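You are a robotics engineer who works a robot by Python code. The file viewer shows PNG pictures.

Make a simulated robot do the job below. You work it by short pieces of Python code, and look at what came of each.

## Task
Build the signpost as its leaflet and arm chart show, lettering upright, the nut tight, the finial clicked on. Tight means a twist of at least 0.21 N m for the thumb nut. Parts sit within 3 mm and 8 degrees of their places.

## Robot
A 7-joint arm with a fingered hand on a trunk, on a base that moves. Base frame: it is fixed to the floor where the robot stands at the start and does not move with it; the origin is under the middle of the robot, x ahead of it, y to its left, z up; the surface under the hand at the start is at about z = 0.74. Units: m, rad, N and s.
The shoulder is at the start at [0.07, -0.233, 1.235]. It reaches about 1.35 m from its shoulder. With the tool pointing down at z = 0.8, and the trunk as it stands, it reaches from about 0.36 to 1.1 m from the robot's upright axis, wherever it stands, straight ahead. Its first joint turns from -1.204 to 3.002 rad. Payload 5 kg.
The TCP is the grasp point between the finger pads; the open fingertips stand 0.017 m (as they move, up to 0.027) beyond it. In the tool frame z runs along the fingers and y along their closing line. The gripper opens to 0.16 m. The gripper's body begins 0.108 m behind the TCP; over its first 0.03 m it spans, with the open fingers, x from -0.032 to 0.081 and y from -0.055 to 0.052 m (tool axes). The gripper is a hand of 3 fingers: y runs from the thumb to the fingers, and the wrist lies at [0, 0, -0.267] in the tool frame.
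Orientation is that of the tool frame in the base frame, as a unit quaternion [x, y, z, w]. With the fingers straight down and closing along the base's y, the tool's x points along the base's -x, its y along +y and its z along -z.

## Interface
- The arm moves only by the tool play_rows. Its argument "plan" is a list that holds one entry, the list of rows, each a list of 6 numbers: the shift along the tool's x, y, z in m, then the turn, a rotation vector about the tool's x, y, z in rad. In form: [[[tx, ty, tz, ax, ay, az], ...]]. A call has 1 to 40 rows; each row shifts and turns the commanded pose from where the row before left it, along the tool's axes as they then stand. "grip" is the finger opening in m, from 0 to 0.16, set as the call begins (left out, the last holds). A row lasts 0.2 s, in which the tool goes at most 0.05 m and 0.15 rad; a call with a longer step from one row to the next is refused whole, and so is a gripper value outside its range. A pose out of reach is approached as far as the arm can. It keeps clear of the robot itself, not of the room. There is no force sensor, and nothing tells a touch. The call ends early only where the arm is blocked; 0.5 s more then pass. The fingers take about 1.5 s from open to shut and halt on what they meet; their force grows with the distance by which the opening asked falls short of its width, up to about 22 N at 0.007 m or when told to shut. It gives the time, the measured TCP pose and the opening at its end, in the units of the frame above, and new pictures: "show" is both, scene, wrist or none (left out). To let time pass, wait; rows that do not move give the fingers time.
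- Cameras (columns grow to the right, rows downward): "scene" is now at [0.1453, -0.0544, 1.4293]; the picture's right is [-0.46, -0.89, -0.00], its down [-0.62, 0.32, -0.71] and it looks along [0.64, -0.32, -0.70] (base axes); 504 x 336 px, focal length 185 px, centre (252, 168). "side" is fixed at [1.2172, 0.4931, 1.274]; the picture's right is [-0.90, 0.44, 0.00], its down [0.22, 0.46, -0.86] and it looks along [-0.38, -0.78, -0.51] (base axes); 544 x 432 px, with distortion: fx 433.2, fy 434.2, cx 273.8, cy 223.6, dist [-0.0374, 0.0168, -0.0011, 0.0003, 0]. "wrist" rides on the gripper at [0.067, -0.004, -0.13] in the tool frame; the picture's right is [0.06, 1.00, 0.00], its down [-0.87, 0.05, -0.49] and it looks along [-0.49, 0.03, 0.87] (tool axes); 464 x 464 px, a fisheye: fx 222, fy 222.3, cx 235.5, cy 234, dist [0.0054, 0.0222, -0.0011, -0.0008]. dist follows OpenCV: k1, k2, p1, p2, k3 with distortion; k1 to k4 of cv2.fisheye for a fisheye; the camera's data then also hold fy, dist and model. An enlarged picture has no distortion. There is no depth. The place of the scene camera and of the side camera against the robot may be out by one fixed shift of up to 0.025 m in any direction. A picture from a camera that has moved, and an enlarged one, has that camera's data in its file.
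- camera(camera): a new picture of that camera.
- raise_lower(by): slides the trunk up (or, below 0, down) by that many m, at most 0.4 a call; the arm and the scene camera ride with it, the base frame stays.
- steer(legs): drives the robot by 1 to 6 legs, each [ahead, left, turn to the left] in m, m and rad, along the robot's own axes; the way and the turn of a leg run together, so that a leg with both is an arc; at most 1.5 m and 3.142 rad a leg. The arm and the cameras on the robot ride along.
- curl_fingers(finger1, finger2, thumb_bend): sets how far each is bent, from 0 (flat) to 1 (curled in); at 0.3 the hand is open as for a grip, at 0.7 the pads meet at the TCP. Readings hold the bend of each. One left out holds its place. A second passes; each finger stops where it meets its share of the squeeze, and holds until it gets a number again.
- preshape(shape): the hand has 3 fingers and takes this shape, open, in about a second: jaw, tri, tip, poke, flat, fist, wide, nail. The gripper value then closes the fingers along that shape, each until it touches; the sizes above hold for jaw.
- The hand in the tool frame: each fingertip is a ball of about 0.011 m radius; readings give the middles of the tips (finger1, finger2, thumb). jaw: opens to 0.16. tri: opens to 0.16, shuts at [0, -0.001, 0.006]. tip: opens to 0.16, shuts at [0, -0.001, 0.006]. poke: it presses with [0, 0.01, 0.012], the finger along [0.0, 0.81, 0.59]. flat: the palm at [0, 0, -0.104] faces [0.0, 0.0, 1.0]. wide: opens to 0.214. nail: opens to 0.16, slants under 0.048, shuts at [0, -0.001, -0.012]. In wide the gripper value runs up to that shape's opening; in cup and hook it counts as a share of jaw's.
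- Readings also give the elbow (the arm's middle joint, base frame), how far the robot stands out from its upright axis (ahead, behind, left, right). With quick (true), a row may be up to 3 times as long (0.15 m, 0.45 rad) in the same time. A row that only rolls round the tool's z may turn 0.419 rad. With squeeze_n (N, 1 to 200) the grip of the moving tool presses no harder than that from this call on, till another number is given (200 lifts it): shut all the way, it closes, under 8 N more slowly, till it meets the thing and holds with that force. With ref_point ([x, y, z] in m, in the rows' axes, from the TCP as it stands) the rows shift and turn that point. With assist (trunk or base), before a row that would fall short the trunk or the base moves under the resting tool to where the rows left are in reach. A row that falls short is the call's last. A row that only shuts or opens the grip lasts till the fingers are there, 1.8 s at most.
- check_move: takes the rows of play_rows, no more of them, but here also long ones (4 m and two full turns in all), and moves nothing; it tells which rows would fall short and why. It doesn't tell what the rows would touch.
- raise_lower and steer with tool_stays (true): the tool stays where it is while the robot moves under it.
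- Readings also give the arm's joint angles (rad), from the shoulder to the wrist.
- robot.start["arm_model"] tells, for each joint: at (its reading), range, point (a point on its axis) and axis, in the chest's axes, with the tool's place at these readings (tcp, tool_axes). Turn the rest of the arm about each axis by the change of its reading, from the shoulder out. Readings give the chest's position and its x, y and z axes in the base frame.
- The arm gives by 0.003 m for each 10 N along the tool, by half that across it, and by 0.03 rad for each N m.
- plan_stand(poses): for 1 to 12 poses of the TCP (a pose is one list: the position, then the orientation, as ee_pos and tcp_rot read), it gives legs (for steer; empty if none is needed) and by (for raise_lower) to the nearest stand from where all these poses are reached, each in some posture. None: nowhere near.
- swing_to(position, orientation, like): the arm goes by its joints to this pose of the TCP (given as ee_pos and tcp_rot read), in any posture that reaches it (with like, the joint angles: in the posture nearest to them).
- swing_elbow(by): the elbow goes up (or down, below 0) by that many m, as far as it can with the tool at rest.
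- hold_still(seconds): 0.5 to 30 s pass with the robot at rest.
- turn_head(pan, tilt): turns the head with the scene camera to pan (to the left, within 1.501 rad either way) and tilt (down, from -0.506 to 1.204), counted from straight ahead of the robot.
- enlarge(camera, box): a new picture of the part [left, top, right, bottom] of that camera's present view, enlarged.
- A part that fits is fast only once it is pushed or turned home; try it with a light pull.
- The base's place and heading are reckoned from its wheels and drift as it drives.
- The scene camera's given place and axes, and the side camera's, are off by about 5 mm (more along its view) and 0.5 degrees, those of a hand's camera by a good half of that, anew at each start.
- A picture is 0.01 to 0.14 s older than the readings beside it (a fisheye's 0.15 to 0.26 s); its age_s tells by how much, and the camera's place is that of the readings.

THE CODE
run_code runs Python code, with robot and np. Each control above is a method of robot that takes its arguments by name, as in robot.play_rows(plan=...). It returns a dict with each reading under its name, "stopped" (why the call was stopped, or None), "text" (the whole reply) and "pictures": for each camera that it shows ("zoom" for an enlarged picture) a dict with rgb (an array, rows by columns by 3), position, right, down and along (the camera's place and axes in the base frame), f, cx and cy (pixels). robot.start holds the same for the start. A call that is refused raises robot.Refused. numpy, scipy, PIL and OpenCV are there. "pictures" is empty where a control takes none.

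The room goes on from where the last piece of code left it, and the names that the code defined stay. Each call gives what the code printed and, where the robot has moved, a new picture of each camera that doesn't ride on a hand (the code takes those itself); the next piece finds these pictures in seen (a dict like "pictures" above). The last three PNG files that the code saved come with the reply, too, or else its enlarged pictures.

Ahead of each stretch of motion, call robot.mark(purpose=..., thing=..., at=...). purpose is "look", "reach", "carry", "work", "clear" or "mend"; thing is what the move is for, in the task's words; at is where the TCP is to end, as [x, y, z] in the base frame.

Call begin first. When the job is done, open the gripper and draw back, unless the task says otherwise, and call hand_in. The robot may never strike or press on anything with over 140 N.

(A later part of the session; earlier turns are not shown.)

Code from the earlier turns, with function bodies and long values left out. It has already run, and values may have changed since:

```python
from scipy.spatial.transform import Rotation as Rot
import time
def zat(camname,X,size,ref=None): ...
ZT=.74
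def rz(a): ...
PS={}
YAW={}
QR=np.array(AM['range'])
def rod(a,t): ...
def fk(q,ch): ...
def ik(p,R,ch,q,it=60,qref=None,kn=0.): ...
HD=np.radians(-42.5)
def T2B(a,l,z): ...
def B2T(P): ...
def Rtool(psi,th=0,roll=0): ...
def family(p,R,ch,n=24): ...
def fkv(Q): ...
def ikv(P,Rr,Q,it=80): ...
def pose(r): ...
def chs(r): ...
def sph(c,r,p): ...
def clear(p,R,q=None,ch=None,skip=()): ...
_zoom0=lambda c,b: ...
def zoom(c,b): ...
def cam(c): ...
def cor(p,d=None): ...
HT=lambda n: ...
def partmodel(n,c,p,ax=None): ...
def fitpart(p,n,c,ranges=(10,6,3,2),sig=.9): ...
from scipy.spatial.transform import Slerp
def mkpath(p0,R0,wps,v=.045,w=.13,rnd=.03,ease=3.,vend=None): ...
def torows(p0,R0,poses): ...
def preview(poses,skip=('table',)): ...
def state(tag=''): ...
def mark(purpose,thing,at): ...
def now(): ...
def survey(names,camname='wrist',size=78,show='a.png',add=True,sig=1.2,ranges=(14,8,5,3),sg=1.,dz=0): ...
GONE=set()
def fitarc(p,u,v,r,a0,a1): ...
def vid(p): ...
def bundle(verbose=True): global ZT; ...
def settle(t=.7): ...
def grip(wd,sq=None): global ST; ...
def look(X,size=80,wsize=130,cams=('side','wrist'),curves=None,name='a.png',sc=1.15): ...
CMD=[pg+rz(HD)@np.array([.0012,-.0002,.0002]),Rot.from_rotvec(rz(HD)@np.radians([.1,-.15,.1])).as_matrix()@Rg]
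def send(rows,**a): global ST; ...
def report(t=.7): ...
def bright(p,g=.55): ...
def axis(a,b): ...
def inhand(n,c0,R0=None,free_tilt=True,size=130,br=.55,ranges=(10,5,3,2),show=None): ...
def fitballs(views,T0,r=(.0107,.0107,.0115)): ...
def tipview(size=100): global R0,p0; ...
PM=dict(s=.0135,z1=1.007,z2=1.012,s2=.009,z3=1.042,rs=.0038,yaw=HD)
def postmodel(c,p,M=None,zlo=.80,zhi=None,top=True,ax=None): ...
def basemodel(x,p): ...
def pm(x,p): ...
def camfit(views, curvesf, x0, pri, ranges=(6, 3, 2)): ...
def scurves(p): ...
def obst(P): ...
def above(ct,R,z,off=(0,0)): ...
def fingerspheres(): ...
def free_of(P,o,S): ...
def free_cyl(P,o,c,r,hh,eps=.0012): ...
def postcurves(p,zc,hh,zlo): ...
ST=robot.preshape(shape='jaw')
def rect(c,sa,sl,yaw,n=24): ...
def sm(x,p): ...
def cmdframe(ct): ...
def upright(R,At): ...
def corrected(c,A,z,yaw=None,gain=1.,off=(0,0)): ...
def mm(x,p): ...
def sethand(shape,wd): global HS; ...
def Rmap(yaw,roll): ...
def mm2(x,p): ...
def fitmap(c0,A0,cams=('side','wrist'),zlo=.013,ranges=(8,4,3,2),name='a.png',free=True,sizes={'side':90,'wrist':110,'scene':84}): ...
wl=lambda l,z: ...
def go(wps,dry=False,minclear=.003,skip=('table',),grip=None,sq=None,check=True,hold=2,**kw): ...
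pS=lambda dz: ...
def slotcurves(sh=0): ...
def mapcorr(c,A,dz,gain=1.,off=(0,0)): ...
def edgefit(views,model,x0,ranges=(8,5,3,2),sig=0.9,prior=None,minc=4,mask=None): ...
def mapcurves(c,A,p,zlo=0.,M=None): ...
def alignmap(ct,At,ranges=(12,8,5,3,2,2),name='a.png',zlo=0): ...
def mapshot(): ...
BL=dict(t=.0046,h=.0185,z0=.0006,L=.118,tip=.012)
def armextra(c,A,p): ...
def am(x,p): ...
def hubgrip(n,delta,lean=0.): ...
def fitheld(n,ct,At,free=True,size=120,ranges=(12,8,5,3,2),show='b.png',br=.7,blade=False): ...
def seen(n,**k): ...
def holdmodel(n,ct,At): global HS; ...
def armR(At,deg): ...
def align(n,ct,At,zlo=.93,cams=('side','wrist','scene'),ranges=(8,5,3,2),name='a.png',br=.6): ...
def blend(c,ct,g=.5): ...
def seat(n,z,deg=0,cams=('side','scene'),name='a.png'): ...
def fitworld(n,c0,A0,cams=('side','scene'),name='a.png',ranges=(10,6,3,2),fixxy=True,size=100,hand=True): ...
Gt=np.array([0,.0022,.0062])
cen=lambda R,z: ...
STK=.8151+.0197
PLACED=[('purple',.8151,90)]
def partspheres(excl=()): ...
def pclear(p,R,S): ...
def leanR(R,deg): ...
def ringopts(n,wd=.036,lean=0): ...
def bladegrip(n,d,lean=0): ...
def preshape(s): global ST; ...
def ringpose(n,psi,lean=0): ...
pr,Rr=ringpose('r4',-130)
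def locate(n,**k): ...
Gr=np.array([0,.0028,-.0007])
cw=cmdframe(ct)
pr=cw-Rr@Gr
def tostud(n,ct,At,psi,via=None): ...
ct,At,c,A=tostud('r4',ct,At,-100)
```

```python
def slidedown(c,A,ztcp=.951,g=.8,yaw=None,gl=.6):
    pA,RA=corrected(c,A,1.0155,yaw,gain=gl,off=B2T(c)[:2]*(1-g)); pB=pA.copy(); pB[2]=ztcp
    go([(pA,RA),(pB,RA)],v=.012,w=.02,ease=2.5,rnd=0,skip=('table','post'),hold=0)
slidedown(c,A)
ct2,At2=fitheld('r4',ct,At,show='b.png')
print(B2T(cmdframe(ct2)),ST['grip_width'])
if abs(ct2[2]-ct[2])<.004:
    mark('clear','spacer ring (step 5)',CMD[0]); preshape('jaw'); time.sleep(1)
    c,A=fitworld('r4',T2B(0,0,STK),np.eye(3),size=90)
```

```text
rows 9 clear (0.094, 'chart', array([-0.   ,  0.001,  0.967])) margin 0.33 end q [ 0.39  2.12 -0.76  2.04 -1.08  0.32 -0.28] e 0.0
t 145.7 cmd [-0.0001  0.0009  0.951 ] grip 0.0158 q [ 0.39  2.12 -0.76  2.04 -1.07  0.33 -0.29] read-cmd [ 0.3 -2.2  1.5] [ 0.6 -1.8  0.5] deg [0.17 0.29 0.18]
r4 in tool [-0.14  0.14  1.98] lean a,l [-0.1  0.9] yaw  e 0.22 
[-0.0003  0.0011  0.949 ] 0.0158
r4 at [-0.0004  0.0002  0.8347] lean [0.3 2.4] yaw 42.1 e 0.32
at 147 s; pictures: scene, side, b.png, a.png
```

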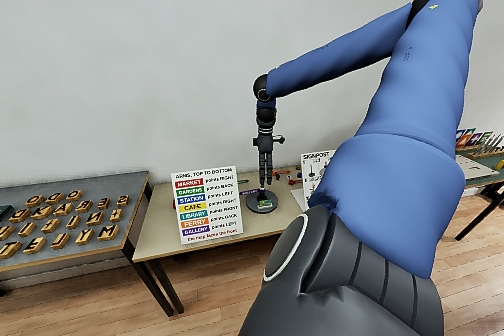

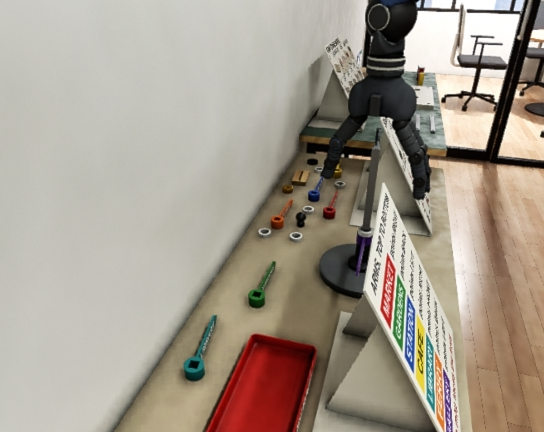

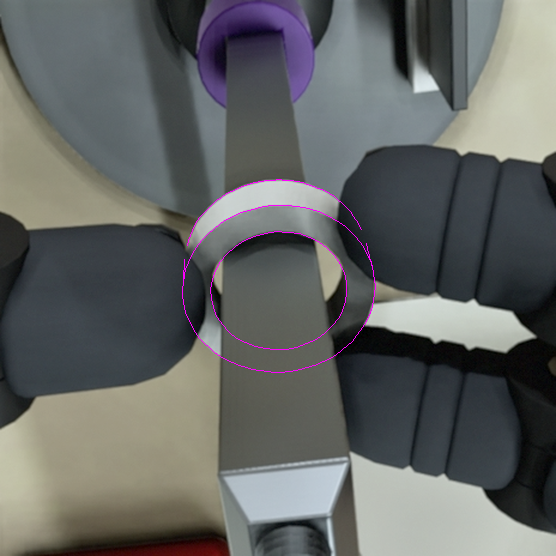

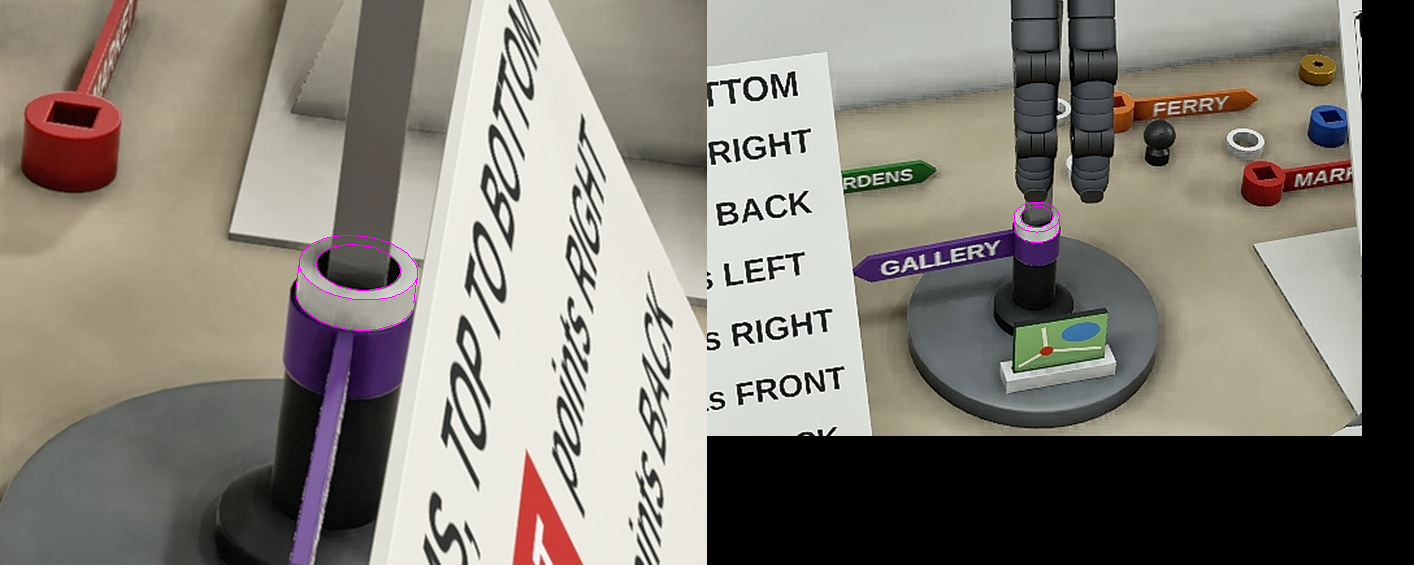

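```python
STK=.8347+.009
def preview(poses,skip=('table',)):
    q=np.array(ST['joint angles']); ch=chs(ST); p0,R0=pose(ST); pf,Rf,_,_=fk(q,ch); off=pf-p0; worst=(9,''); mm=9
    for k,(p,R) in enumerate(poses):
        if CLOSING is not None:
            w0,w1=CLOSING; wd=max(w1,w0-max(0,k-1)*.2*.125); sethand(ST['shape'],wd)
        q,e=ik(p+off,R,ch,q,it=25); c=clear(p,R,q,ch,skip); mm=min(mm,np.minimum(q-QR[:,0],QR[:,1]-q).min())
        if c[0]<worst[0]: worst=(*c,B2T(p).round(3))
    print('rows',len(poses),'clear',worst,'margin',round(mm,2))
    return worst[0]
CLOSING=None
def goclose(wps,wd,**k):
    global CLOSING
    CLOSING=(ST['grip_width'],wd)
    try: go(wps,grip=wd,**k)
    finally: CLOSING=None
    sethand(ST['shape'],wd)
pg,Rg=bladegrip('orange',.067,2.5); c=B2T(pg)
mark('reach','FERRY arm (step 6)',pg)
goclose([(T2B(-.003,-.06,.975),CMD[1]),(T2B(.12,-.11,.97),Rg),(T2B(c[0]-.012,c[1],.87),Rg),(pg+rz(HD)@[-.003,0,.04],Rg)],.014,rnd=.02,ease=3.5,sq=200,minclear=.002)
ct,At=locate('orange',size=150); print(B2T(cmdframe(ct)),B2T(PS['orange']),np.degrees(YAW['orange']-HD),ST['fingertips'])
```

```text
rows 13 clear (0.006, 'wall', array([ 0.207, -0.194,  0.801])) margin 0.37
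t 150.0 cmd [ 0.2074 -0.1944  0.8011] grip 0.0131 q [ 0.18  1.87 -0.89  1.35 -0.89  0.41 -0.86] read-cmd [ 0.2 -1.8 -1.4] [ 1.6 -1.9 -1.2] deg [0.28 0.37 0.09]
orange in tool [-68.48  -0.32  61.7 ] lean a,l [-0. -0.] yaw -92.9 e 0.35 
[ 0.2148 -0.1262  0.7395] [ 0.215  -0.1275  0.7397] -93.63740648876933 [[0.0157, 0.0161, 0.0058], [-0.0144, 0.0167, 0.0053], [-0.0003, -0.0186, 0.0046]]
at 150 s; pictures: scene, side, b.png
```

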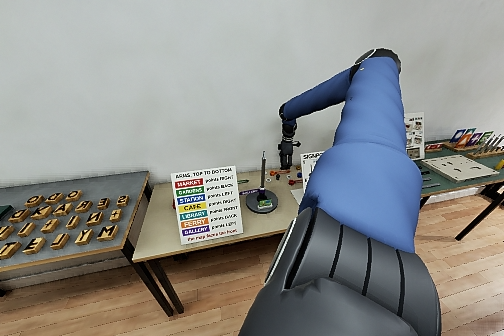

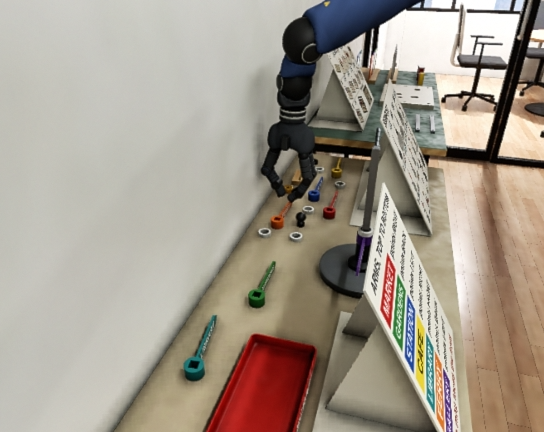

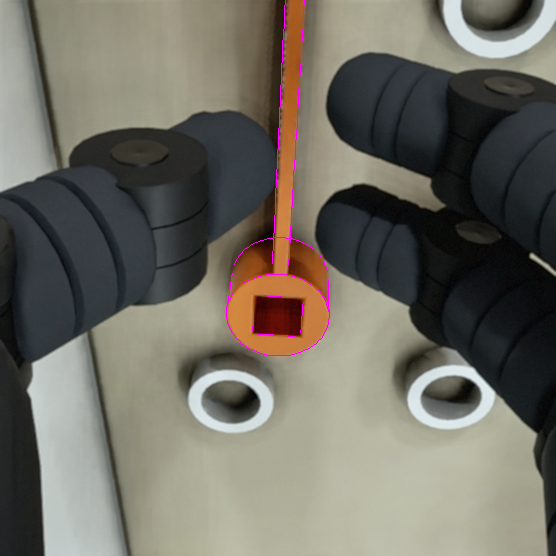

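```python
def bladegrip2(ct,At,d,lean,zf=.0132):
    cw=cmdframe(ct); Aw=CMD[1]@At; A=rz(np.arctan2(Aw[1,0],Aw[0,0])); R=A@np.diag([1.,-1,-1])@Rot.from_euler('x',np.radians(lean)).as_matrix()
    cw[2]=(cw[2]+ZT+.0008)/2
    return cw+A@[d,0,zf]-R@np.array([0,-.0008,.0065])+[0,0,.0135*np.sin(np.radians(lean))],R,cw,A
pg,Rg,cw,Aw=bladegrip2(ct,At,.067,2.5); print(B2T(pg))
go([(pg+[0,0,.02],Rg),(pg,Rg)],v=.012,ease=2.5,rnd=.005,minclear=0,hold=1)
ct,At=fitheld('orange',Rg.T@(cw-pg),Rg.T@Aw,free=False,show=None,size=150); print('want',Rg.T@(cw-pg)*1000,ST['fingertips'])
grip(0,sq=15); GONE.add('orange'); sethand('jaw',.004)
mark('carry','FERRY arm (step 6)',T2B(.067,0,STK+.02))
go([(CMD[0]+[0,0,.012],CMD[1]),(CMD[0]+rz(HD)@[-.004,0,.035],CMD[1])],v=.012,ease=2,rnd=.006,minclear=0,hold=1); print(ST['fingertips'])
ct,At=fitheld('orange',ct,At,ranges=(18,12,8,5,3,2),size=150)
p0,Rt=now(); V=look(cmdframe(ct)+rz(HD)@[0,-.04,.01],size=100,cams=('side',),curves=lambda p:partmodel('orange',p0+Rt@ct,p,Rt@At)+armextra(p0+Rt@ct,Rt@At,p),sc=1.4)
```

```text
[ 0.2101 -0.1931  0.7603]
rows 6 clear (0.003, 'wall', array([ 0.21 , -0.193,  0.777])) margin 0.58
t 151.5 cmd [ 0.2101 -0.1931  0.7603] grip 0.0143 q [ 0.15  1.82 -0.89  1.32 -0.87  0.39 -0.87] read-cmd [-0.6 -2.1 -1.2] [-0.6 -2.3 -1.1] deg [ 0.38  0.45 -0.02]
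orange in tool [-67.99  -0.72  21.29] lean a,l [ 0.4 -0.4] yaw -93.3 e 0.49 
want [-67.      -0.1985  20.2757] [[0.0152, 0.0174, 0.0056], [-0.0151, 0.0172, 0.007], [-0.0003, -0.0186, 0.0046]]
t 153.0 grip 0.0016 bend [0.71, 0.71, 0.69] tips [[15.7, 9.2, 6.4], [-14.9, 9.0, 5.3], [-0.4, -12.2, 4.0]] tcp [ 0.2096 -0.1951  0.7591] None
rows 5 clear (0.006, 'wall', array([ 0.21 , -0.193,  0.764])) margin 0.58
t 154.3 cmd [ 0.2061 -0.1931  0.7953] grip 0.0016 q [ 0.19  1.87 -0.9   1.35 -0.89  0.4  -0.87] read-cmd [-0.8 -0.8 -0. ] [-0.9 -1.2 -0.3] deg [ 0.35  0.35 -0.01]
[[0.0157, 0.0092, 0.0064], [-0.0149, 0.009, 0.0053], [-0.0004, -0.0122, 0.004]]
orange in tool [-67.8  -2.   19.6] lean a,l [-5.   1.2] yaw -93.8 e 0.33
at 154 s; pictures: scene, side, b.png, a.png
```

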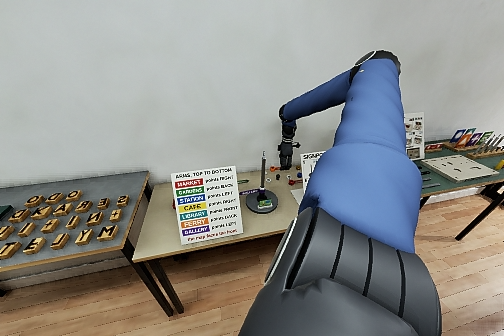

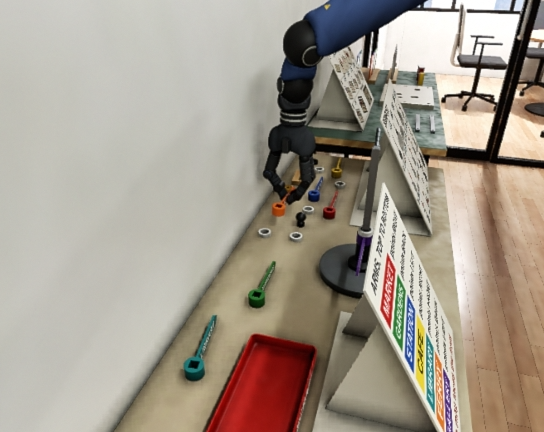

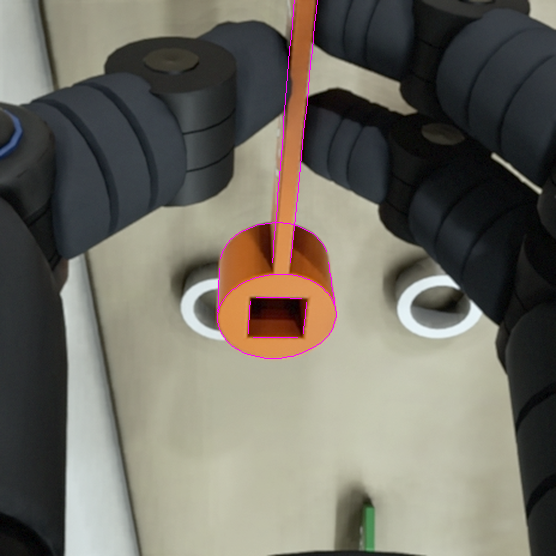

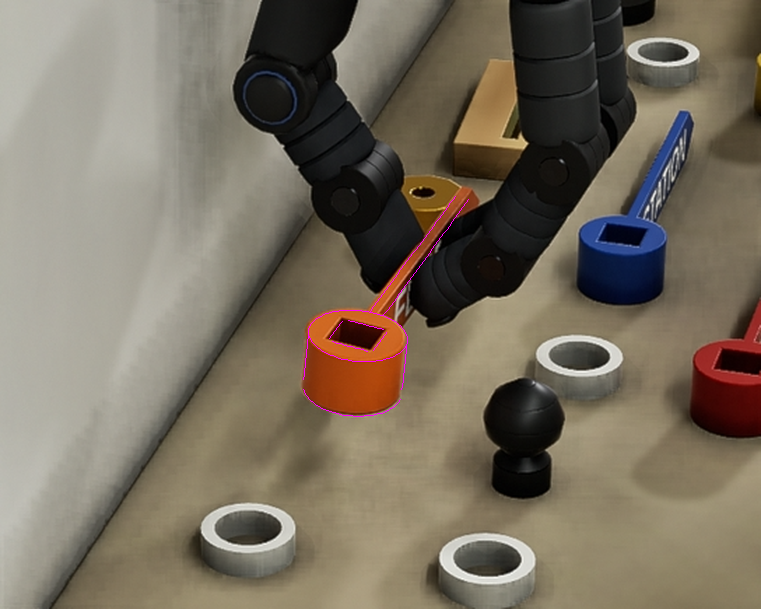

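```python
holdmodel('orange',ct,At); Rp=armR(At,0); print('hand z',-Rp[:,2]@rz(HD))
wps=[(T2B(.185,-.17,.92),armR(At,-75)),(T2B(.13,-.09,1.085),armR(At,-35)),(above(ct,Rp,1.072),Rp),(above(ct,Rp,1.052),Rp)]
go(wps,rnd=.03,w=.14,ease=4,minclear=.001)
ct,At=fitheld('orange',ct,At,show=None,size=150)
c,A=align('orange',ct,At)
```

```text
hand z [0.0213 0.0514 0.9985]
rows 17 clear (0.003, 'post', array([0.068, 0.   , 1.07 ])) margin 0.15
t 158.4 cmd [0.0682 0.0002 1.0702] grip 0.0016 q [ 0.07  2.37 -0.61  1.85 -0.93  0.63 -2.09] read-cmd [ 1.5 -1.4  1.4] [ 1.5 -1.6  3.2] deg [0.37 0.71 0.18]
orange in tool [-67.88  -2.28  19.42] lean a,l [ 1.4 -0.8] yaw 1.5 e 0.48 
part offset a,l mm [ 1.6  -0.34] z 1.0555 lean deg [ 0.8 -0.3] yaw 0.7 e 0.32 shifts [-0.1 -1.1 -0.9] [0.  0.2 0.1] by cmd [-0.1  0.3 -3.3]
at 158 s; pictures: scene, side, a.png
```

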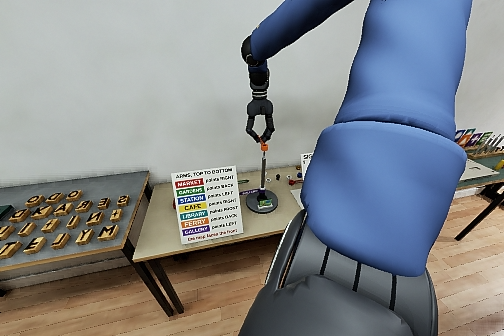

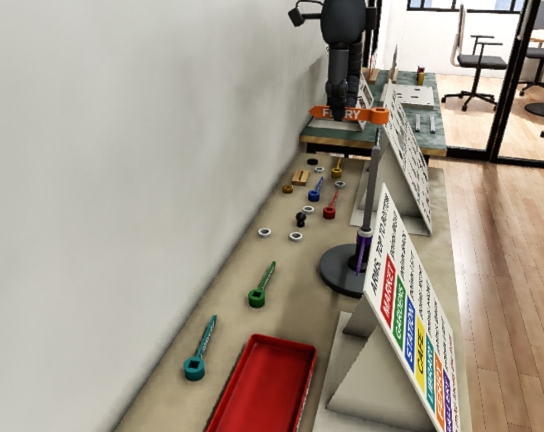

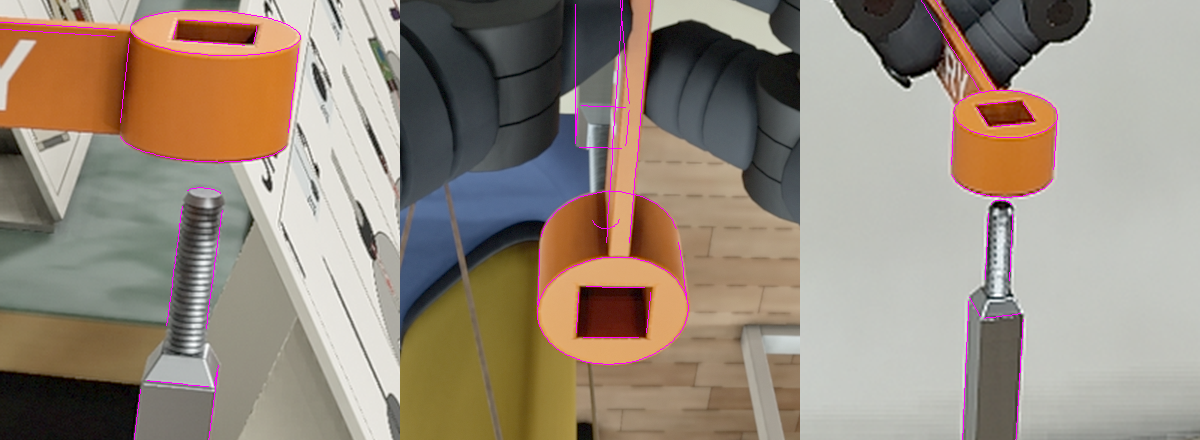

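```python
BL.update(h=.0182)
def tochamfer(n,c,A,ct,At,deg,g=.7,size=120):
    yw=PM['yaw']+np.radians(deg); cb_=blend(c,ct,g)
    pA,RA=corrected(cb_,A,1.049,yw); pB,RB_=corrected(cb_,A,1.018,yw)
    go([(pA,RA),(pB,RB_)],v=.01,w=.03,ease=2.5,rnd=0,skip=('table','post'))
    ct,At=fitheld(n,ct,At,show=None,size=size); c,A=align(n,ct,At); return ct,At,c,A
ct,At,c,A=tochamfer('orange',c,A,ct,At,0,size=150)
```

```text
rows 7 clear (0.122, 'chart', array([ 0.067, -0.   ,  1.036])) margin 0.2
t 160.2 cmd [ 0.0669 -0.0004  1.0346] grip 0.0016 q [ 0.07  2.33 -0.62  1.88 -0.91  0.55 -2.05] read-cmd [-0.4 -3.3  2.8] [ 0.5 -1.8  1.6] deg [ 0.16  0.51 -0.01]
orange in tool [-67.08  -2.35  18.7 ] lean a,l [ 0.3 -0.6] yaw 0.4 e 0.44 
part offset a,l mm [-1.05 -0.49] z 1.0194 lean deg [-0.5 -0.1] yaw -0.6 e 0.39 shifts [ 0.2 -2.3  0.2] [0.  0.  0.1] by cmd [-0.3  0.6 -3.1]
at 160 s; pictures: scene, side, a.png
```

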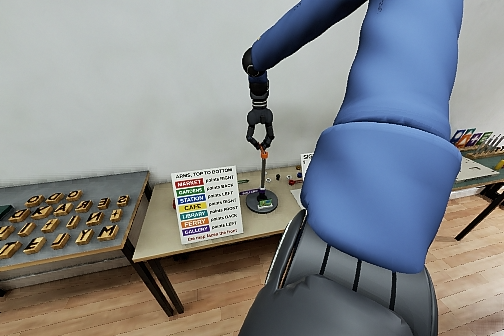

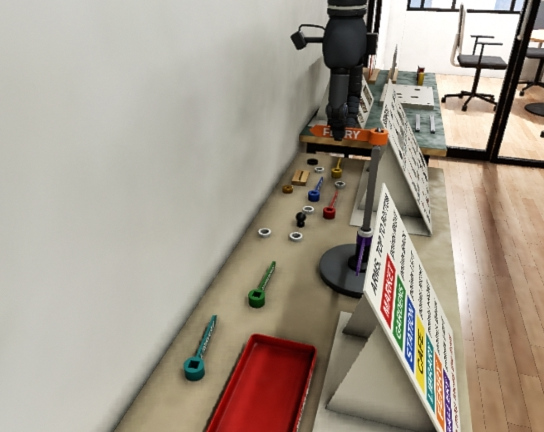

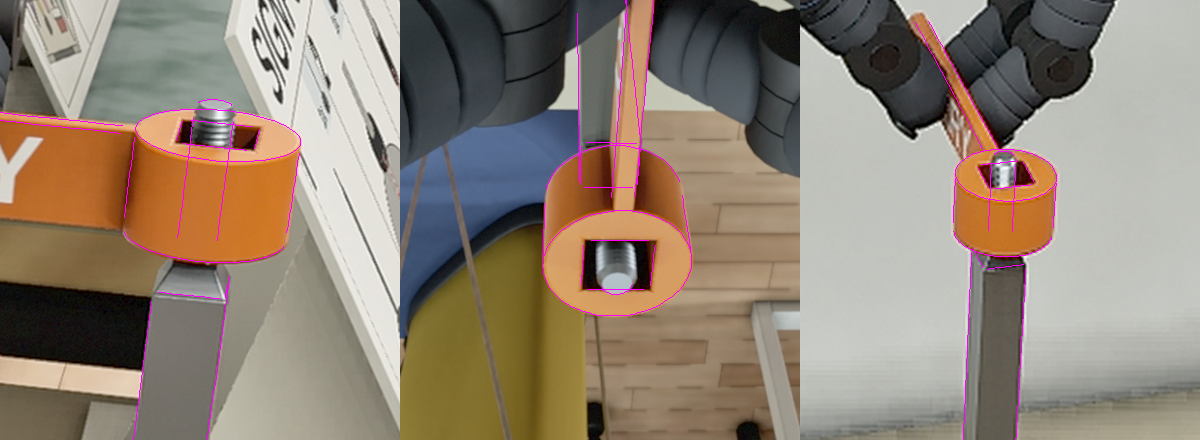

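```python
yw=PM['yaw']
pA,RA=corrected(c,A,1.0155,yw+np.radians(-.15),gain=.7,off=B2T(c)[:2]*.25); pB=pA-[0,0,.04]
go([(pA,RA),(pB,RA)],v=.008,w=.02,ease=2.5,rnd=0,skip=('table','post'),hold=1)
ct2,At2=fitheld('orange',ct,At,show=None,size=150); print(ST['fingertips'])
c,A=fitworld('orange',T2B(0,0,.9755),rz(yw))
```

```text
rows 9 clear (0.107, 'chart', array([0.068, 0.   , 0.991])) margin 0.24
t 162.4 cmd [0.0678 0.0005 0.9903] grip 0.0015 q [ 0.04  2.28 -0.63  1.89 -0.88  0.49 -2.04] read-cmd [-0.8 -0.9  1.5] [ 0.1 -1.3  0.7] deg [0.36 0.39 0.12]
orange in tool [-66.59  -2.04  16.79] lean a,l [ 1.1 -0.4] yaw 0.4 e 0.55 
[[0.0157, 0.0092, 0.0064], [-0.0149, 0.009, 0.0053], [-0.0004, -0.0122, 0.004]]
orange at [0.     0.0002 0.975 ] lean [-1.1  1.6] yaw 0.4 e 0.35
at 162 s; pictures: scene, side, a.png
```

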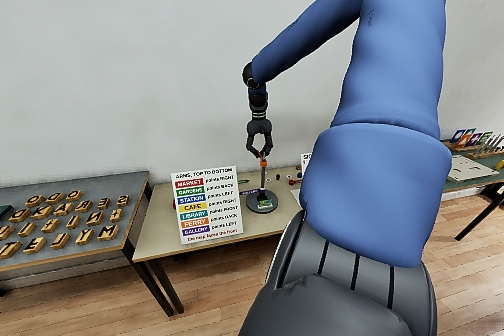

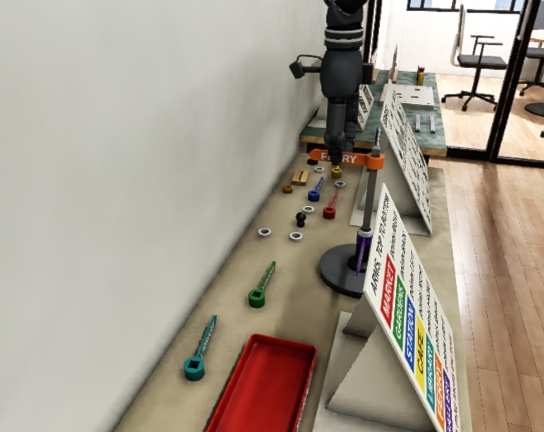

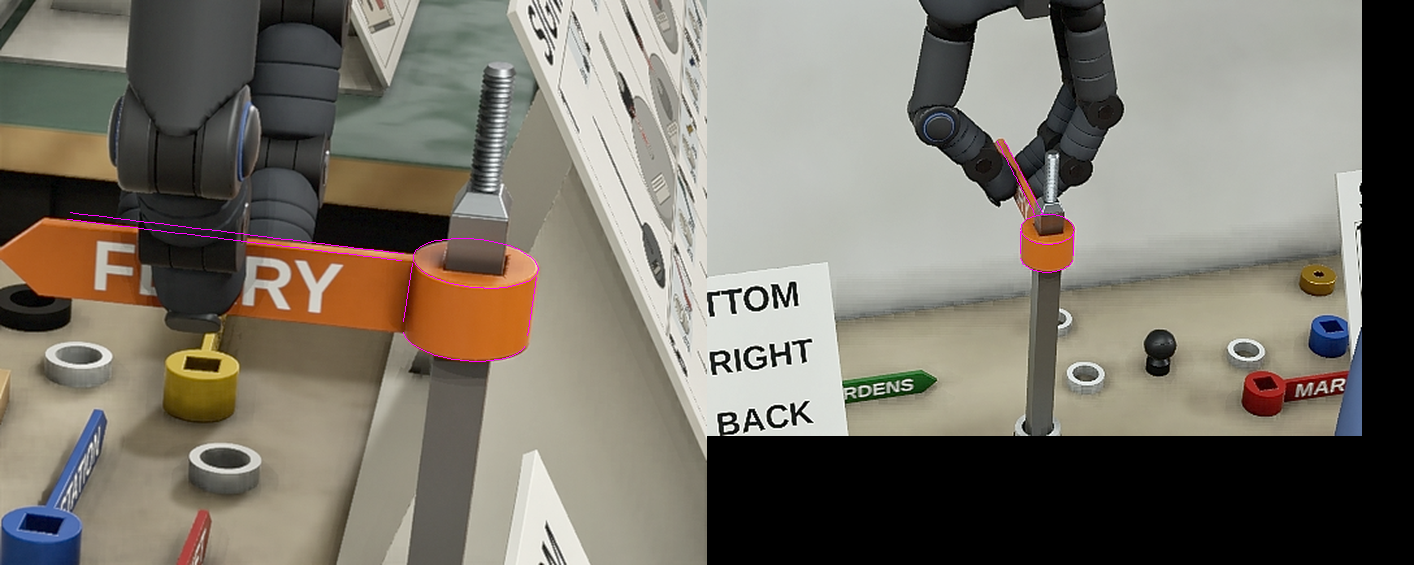

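```python
go([(CMD[0]-[0,0,c[2]-STK+.0005],CMD[1])],v=.018,ease=3.5,skip=('table','post'),hold=1)
ct2,At2=fitheld('orange',ct2,At2,show=None,size=150); print(ST['fingertips'])
c,A=fitworld('orange',T2B(0,0,STK),rz(yw))
```

```text
rows 11 clear (0.089, 'chart', array([0.068, 0.   , 0.867])) margin 0.29
t 165.0 cmd [0.0678 0.0005 0.8584] grip 0.0006 q [-0.06  2.11 -0.63  1.88 -0.82  0.32 -2.02] read-cmd [-2.7 -1.3  3.3] [-1.6 -2.   3.8] deg [0.28 0.52 0.02]
orange in tool [-62.11  -0.74   9.55] lean a,l [1.4 1.3] yaw -2.5 e 0.63 
[[0.0157, 0.0054, 0.0043], [-0.0156, 0.0046, 0.0038], [-0.0001, -0.0061, 0.0008]]
orange at [-0.0008  0.0005  0.8475] lean [-0.9  3.1] yaw 2.3 e 0.76
at 165 s; pictures: scene, side, a.png
```

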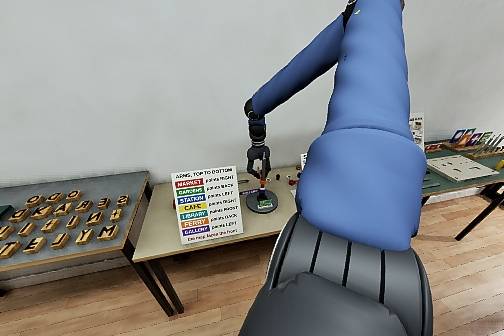

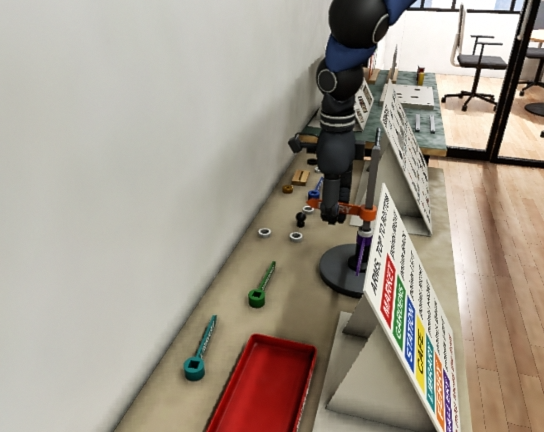

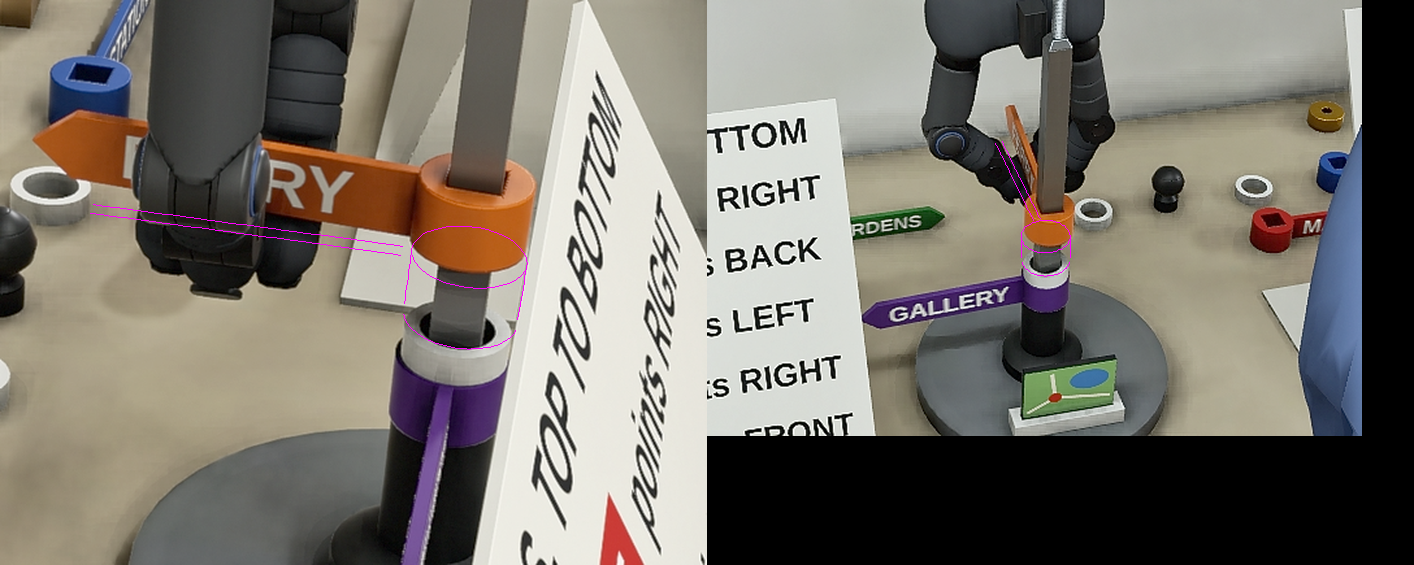

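```python
mark('mend','FERRY arm (step 6)',T2B(0,0,.885))
grip(.042,sq=200); sethand('jaw',.042)
cP,AP=fitworld('orange',T2B(0,0,.870),rz(yw))
def tiltpose(psi,zb,th=28.5,off=(0,0)):
    R=Rtool(psi,th); return T2B(off[0],off[1],zb+.0098)-R@Gt,R
pt_,Rt_=tiltpose(0,cP[2],off=(.0006,.001))
go([(pt_,Rt_)],dry=True,v=.015,w=.1); print(clear(*tiltpose(0,STK),skip=('table',)))
```

```text
t 166.2 grip 0.0413 bend [0.6, 0.6, 0.6] tips [[15.3, 30.7, 6.1], [-14.4, 31.1, 5.9], [0.7, -32.6, 5.0]] tcp [ 0.0653 -0.0008  0.8618] None
orange at [-0.0011  0.0005  0.867 ] lean [-1.1 -3.4] yaw -0.1 e 0.61
rows 8 clear (0.011, 'post', array([0.019, 0.003, 0.877])) margin 0.46
(0.012, 'post')
at 166 s; pictures: scene, side, a.png
```

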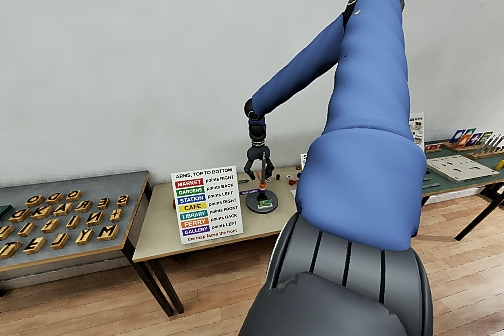

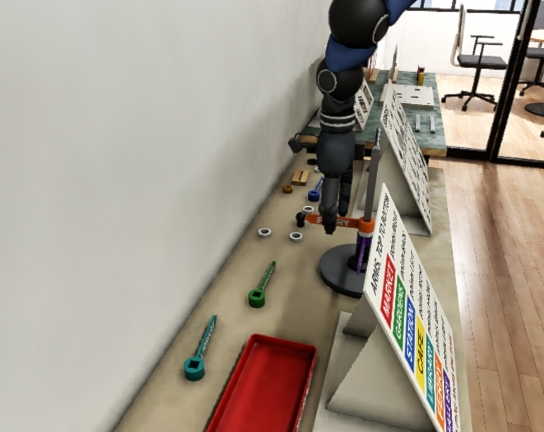

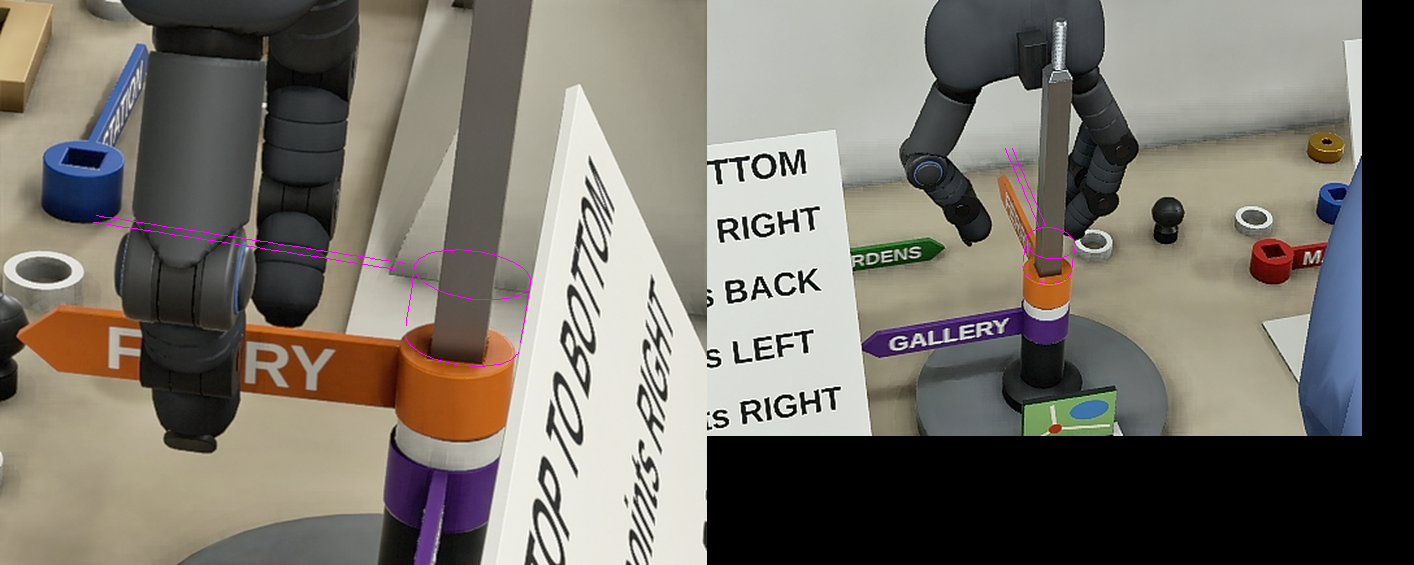

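```python
c,A=fitworld('orange',T2B(0,0,STK),rz(yw),name='b.png')
def postcheck():
    FS=fingerspheres(); V=[bright(cor(zat(cn,T2B(0,0,1.0),{'side':90,'scene':84}[cn],cor(cam(cn)))),.7) for cn in ('side','scene')]
    pc={p['cam']:postcurves(p,0,0,max(.93,STK+.03)) for p in V}
    x,e,E=edgefit(V,lambda x,p:[k+x for k in pc[p['cam']]],np.zeros(3),ranges=(8,4,2),mask=lambda P,p,x:free_of(P,p['position'],FS)); print('post moved mm',(x@rz(HD)*1000).round(2),round(e,2))
postcheck()
```

```text
orange at [-0.0006  0.0001  0.8442] lean [1.6 1. ] yaw 0.2 e 0.4
post moved mm [-0.05  0.11  0.03] 0.29
at 166 s; pictures: b.png
```

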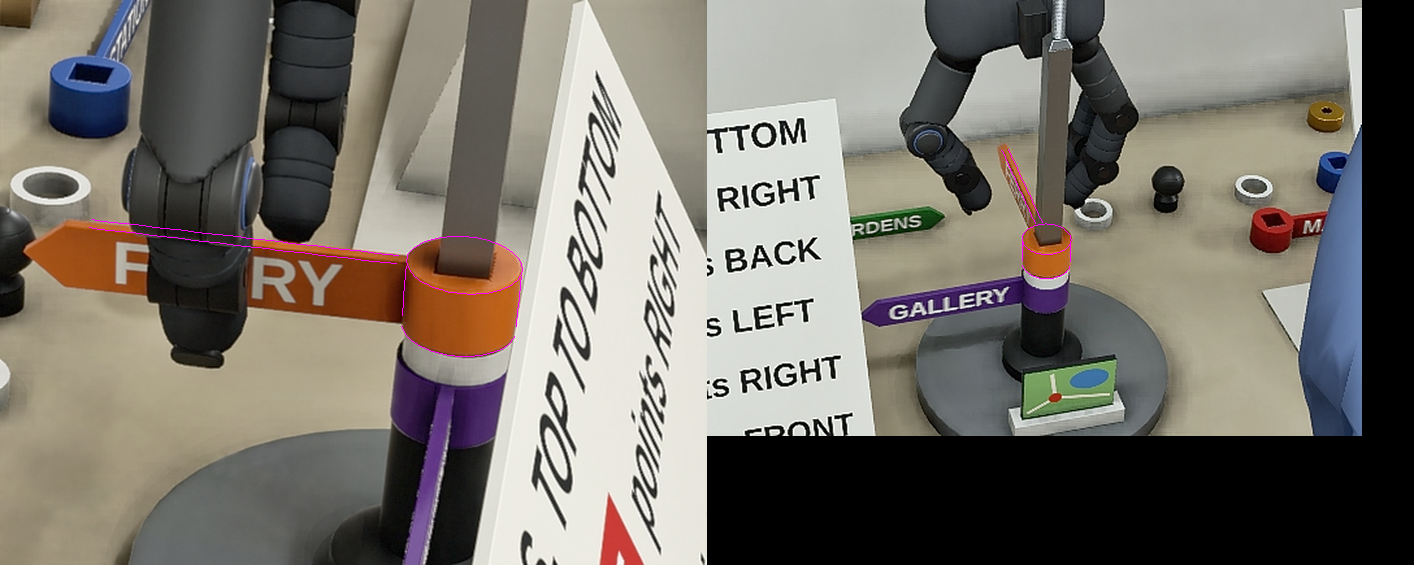

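```python
STK=.8442+.0197; PLACED.append(('orange',.8442,0))
Gr=np.array([0,.0025,-.0018])
def ringpose(n,psi,lean=0):
    R=leanR(Rtool(psi),lean); return PS[n]-R@Gr+[0,0,.0012+.0003*lean],R
def pathparts(wps,excl,**kw):
    S=partspheres(excl); return round(min(pclear(p,R,S) for p,R in mkpath(*CMD,wps,v=.01,ease=0,**kw)),4)
def ringhover(n,psi,lean=0,wd=.036,via=None):
    pr,Rr=ringpose(n,psi,lean); wps=(via or [])+[(pr+[0,0,.12],Rr),(pr+[0,0,.035],Rr)]
    sethand('nail',wd); print('parts',pathparts(wps+[(pr,Rr)],(n,)))
    goclose(wps,wd,v=.04,ease=3.5,sq=200,minclear=.002)
    ct,At=locate(n,show='b.png'); print(B2T(cmdframe(ct)),B2T(PS[n])); return ct,At,Rr
def ringgrab(n,ct,At,Rr,sq=5,zoff=0.):
    cw=cmdframe(ct); cw[2]=cw[2]*.6+(ZT+.001)*.4+zoff; pr=cw-Rr@Gr
    go([(pr+[0,0,.014],Rr),(pr,Rr)],v=.012,ease=2.5,rnd=.004,hold=0,minclear=0)
    ct,At=fitheld(n,Gr+[0,0,.0012],At,free=False,show=None); print(ST['fingertips'])
    grip(0,sq=sq); GONE.add(n); sethand('nail',.022)
    return fitheld(n,ct,At,ranges=(16,10,6,3,2))
print([o for o in ringopts('r6') if o[1]>8]); sethand('jaw',.042)
pr,Rr=ringpose('r6',-60); mark('reach','spacer ring (step 6)',pr)
go([(CMD[0]+[0,0,.045],CMD[1]),(T2B(.14,-.06,.95),Rtool(-35)),(T2B(.155,-.08,.94),Rr)],rnd=.02,hold=0)
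sethand('nail',.16); print(clear(CMD[0],CMD[1],skip=('table',)),pclear(CMD[0],CMD[1],partspheres()))
```

```text
[(-225, 10), (-220, 13), (-215, 15), (-210, 10), (-140, 13), (-135, 17), (-130, 22), (-125, 20), (-120, 16), (-115, 12), (-60, 10), (-55, 14), (-50, 13)]
rows 13 clear (0.016, 'post', array([0.068, 0.   , 0.868])) margin 0.41
t 169.2 cmd [ 0.155 -0.08   0.94 ] grip 0.0415 q [ 0.13  2.07 -0.7   1.61 -1.01  0.48 -1.26] read-cmd [ 0.6 -3.4  0.1] [ 1.4 -4.3  1.6] deg [0.37 0.48 0.08]
(0.023, 'wall') 0.11797608228004451
at 169 s; pictures: scene, side
```

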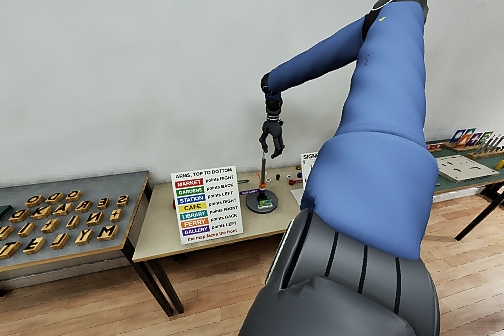

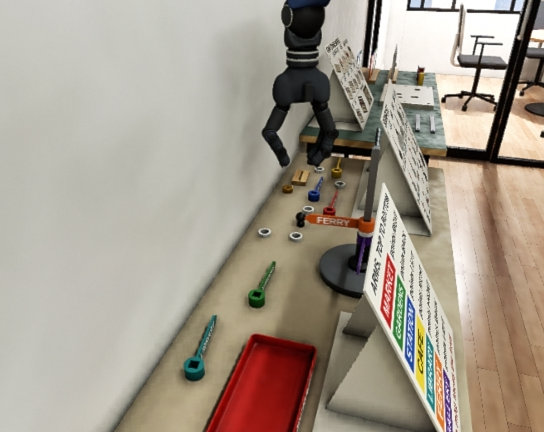

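```python
preshape('nail')
ct,At,Rr=ringhover('r6',-55)
ct,At=ringgrab('r6',ct,At,Rr)
```

```text
parts 0.0142
rows 8 clear (0.027, 'wall', array([ 0.155, -0.08 ,  0.933])) margin 0.47
t 172.7 cmd [ 0.1594 -0.0838  0.7741] grip 0.0357 q [ 0.03  1.88 -0.72  1.55 -0.88  0.32 -1.33] read-cmd [-3.8 -0.6 -0.1] [-2.9 -2.   0.9] deg [ 0.21  0.36 -0.19]
r6 in tool [ 0.76 -0.45 33.9 ] lean a,l [ 0. -0.] yaw  e 0.22 
[ 0.1602 -0.0842  0.7402] [ 0.1573 -0.0852  0.7397]
rows 6 clear (0.045, 'wall', array([ 0.162, -0.083,  0.753])) margin 0.57
t 174.2 cmd [ 0.1622 -0.0827  0.7386] grip 0.0361 q [-0.01  1.83 -0.69  1.52 -0.88  0.29 -1.35] read-cmd [-2.7 -2.2  1.2] [-0.5 -2.7  2.3] deg [ 0.14  0.4  -0.16]
r6 in tool [-0.16  3.13  1.54] lean a,l [0.1 0.1] yaw  e 0.26 
[[0.0143, 0.0279, -0.0116], [-0.0147, 0.0277, -0.012], [-0.0001, -0.0294, -0.0133]]
t 175.5 grip 0.0188 bend [0.71, 0.71, 0.55] tips [[14.7, 18.6, -11.0], [-15.6, 19.2, -11.6], [-0.8, -23.0, -14.1]] tcp [ 0.1596 -0.0848  0.7398] None
r6 in tool [0.36 0.73 0.9 ] lean a,l [ 0.2 -0.2] yaw  e 0.21
at 176 s; pictures: scene, side, b.png
```

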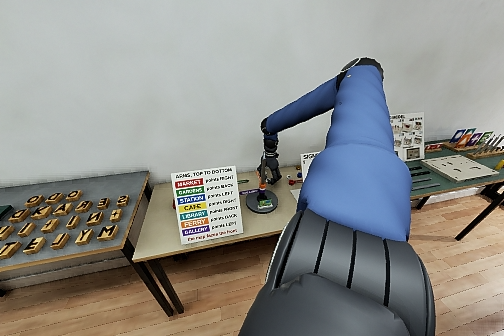

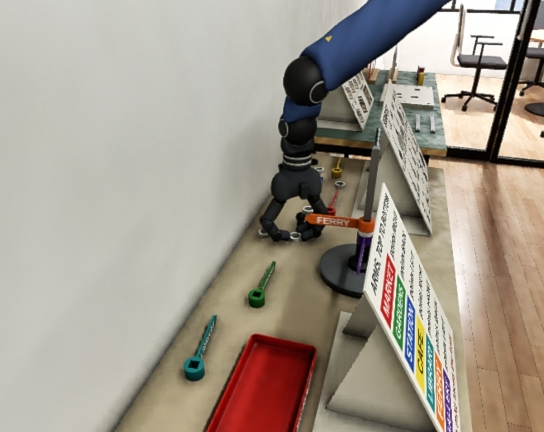

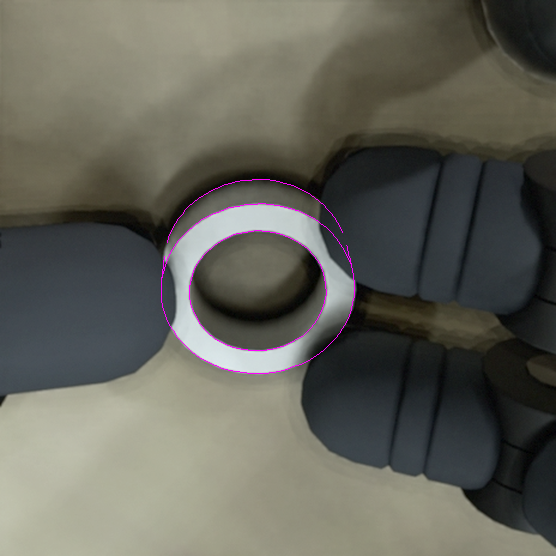

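```python
Gr=np.array([0,.002,-.0006]); BIAS=np.array([.0001,-.0009])
_mk=mkpath
def mkpath(p0,R0,wps,lift=0,**kw):
    pre=[(p0+[0,0,.008*(k+1)],R0) for k in range(lift)]
    return pre+_mk(pre[-1][0] if pre else p0,R0,wps,**kw)
def tostud(n,ct,At,psi,via=None,zb=1.019):
    R=upright(Rtool(psi),At); c=B2T(CMD[0]); ab=lambda z:above(ct,R,z,-BIAS)
    Rm_=Slerp([0,1],Rot.from_matrix([CMD[1],R]))([.6]).as_matrix()[0]
    wps=(via or [(T2B(c[0],c[1],.93),CMD[1]),(T2B(c[0]*.6,c[1]*.55,1.08),Rm_)])+[(ab(1.078),R),(ab(1.05),R),(ab(zb),R)]
    print('parts',pathparts(wps,(n,)))
    go(wps,rnd=.025,ease=4,minclear=.0005,lift=2,w=.14)
    ct,At=fitheld(n,ct,At,show=None); c,A=align(n,ct,At); return ct,At,c,A
mark('carry','spacer ring (step 6)',T2B(0,0,.951))
ct,At,c,A=tostud('r6',ct,At,-85)
```

```text
parts 0.0123
rows 18 clear (0.004, 'post', array([0.001, 0.001, 1.024])) margin 0.29
t 179.7 cmd [0.0006 0.0013 1.0199] grip 0.0179 q [ 0.4   2.19 -0.67  2.03 -1.16  0.43 -0.57] read-cmd [-0.   0.4  2.5] [ 0.5 -0.8  2.6] deg [0.17 0.58 0.07]
r6 in tool [0.71 0.69 0.31] lean a,l [-0.5  0.5] yaw  e 0.23 
part offset a,l mm [-0.98  0.66] z 1.0221 lean deg [-0.2  0.5] yaw 12.4 e 0.24 shifts [0.9 0.3 0.1] [0.1 0.1 0.2] by cmd [-0.   0.6 -2.5]
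at 180 s; pictures: scene, side, a.png
```

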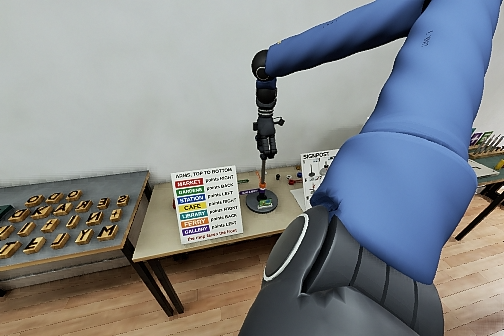

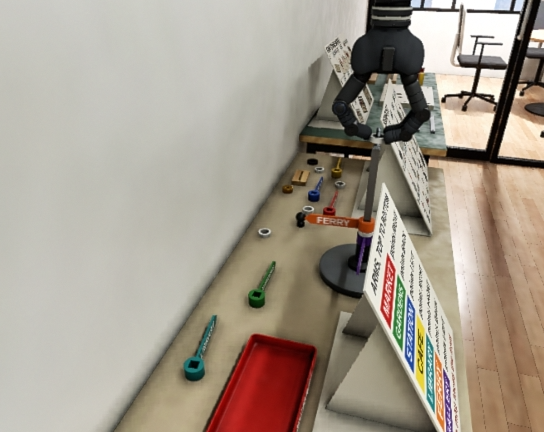

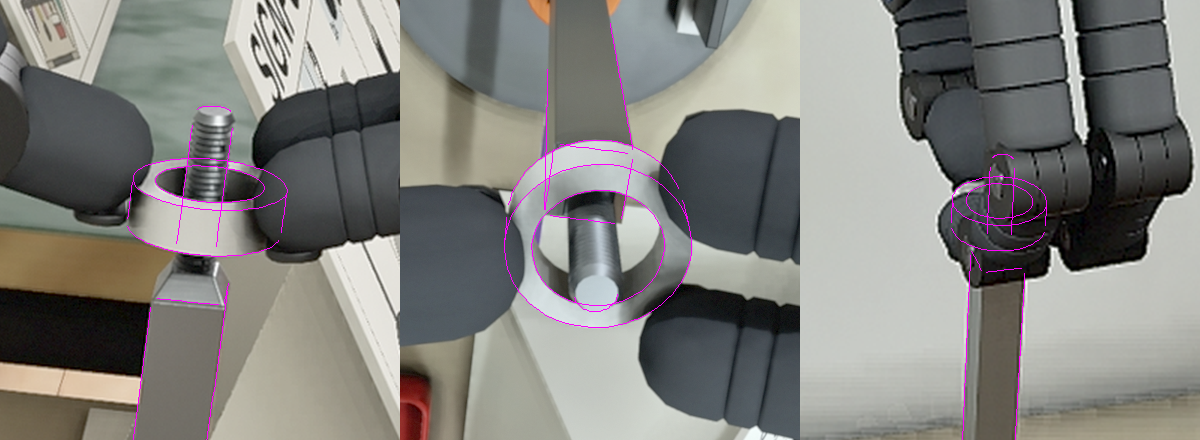

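```python
import inspect, time
ct,At=fitheld('r6',ct,At,show=None); c,A=align('r6',ct,At)
mark('carry','spacer ring',T2B(0,0,.951))
slidedown(c,A)
ct2,At2=fitheld('r6',ct,At)
```

```text
r6 in tool [0.71 0.7  0.32] lean a,l [-0.5  0.5] yaw  e 0.23 
part offset a,l mm [-1.    0.76] z 1.0221 lean deg [-0.2  0.5] yaw 12.4 e 0.24 shifts [0.9 0.2 0. ] [0.1 0.1 0.2] by cmd [-0.   0.6 -2.6]
rows 9 clear (0.105, 'chart', array([0.001, 0.001, 0.998])) margin 0.32
t 181.8 cmd [0.0014 0.0007 0.951 ] grip 0.0174 q [ 0.41  2.12 -0.77  2.04 -1.09  0.32 -0.55] read-cmd [ 0.7 -0.7  2.2] [-0.5 -2.5  1.4] deg [0.22 0.16 0.22]
r6 in tool [0.36 0.85 1.32] lean a,l [1.4 1. ] yaw  e 0.23
at 182 s; pictures: scene, side, a.png, b.png
```

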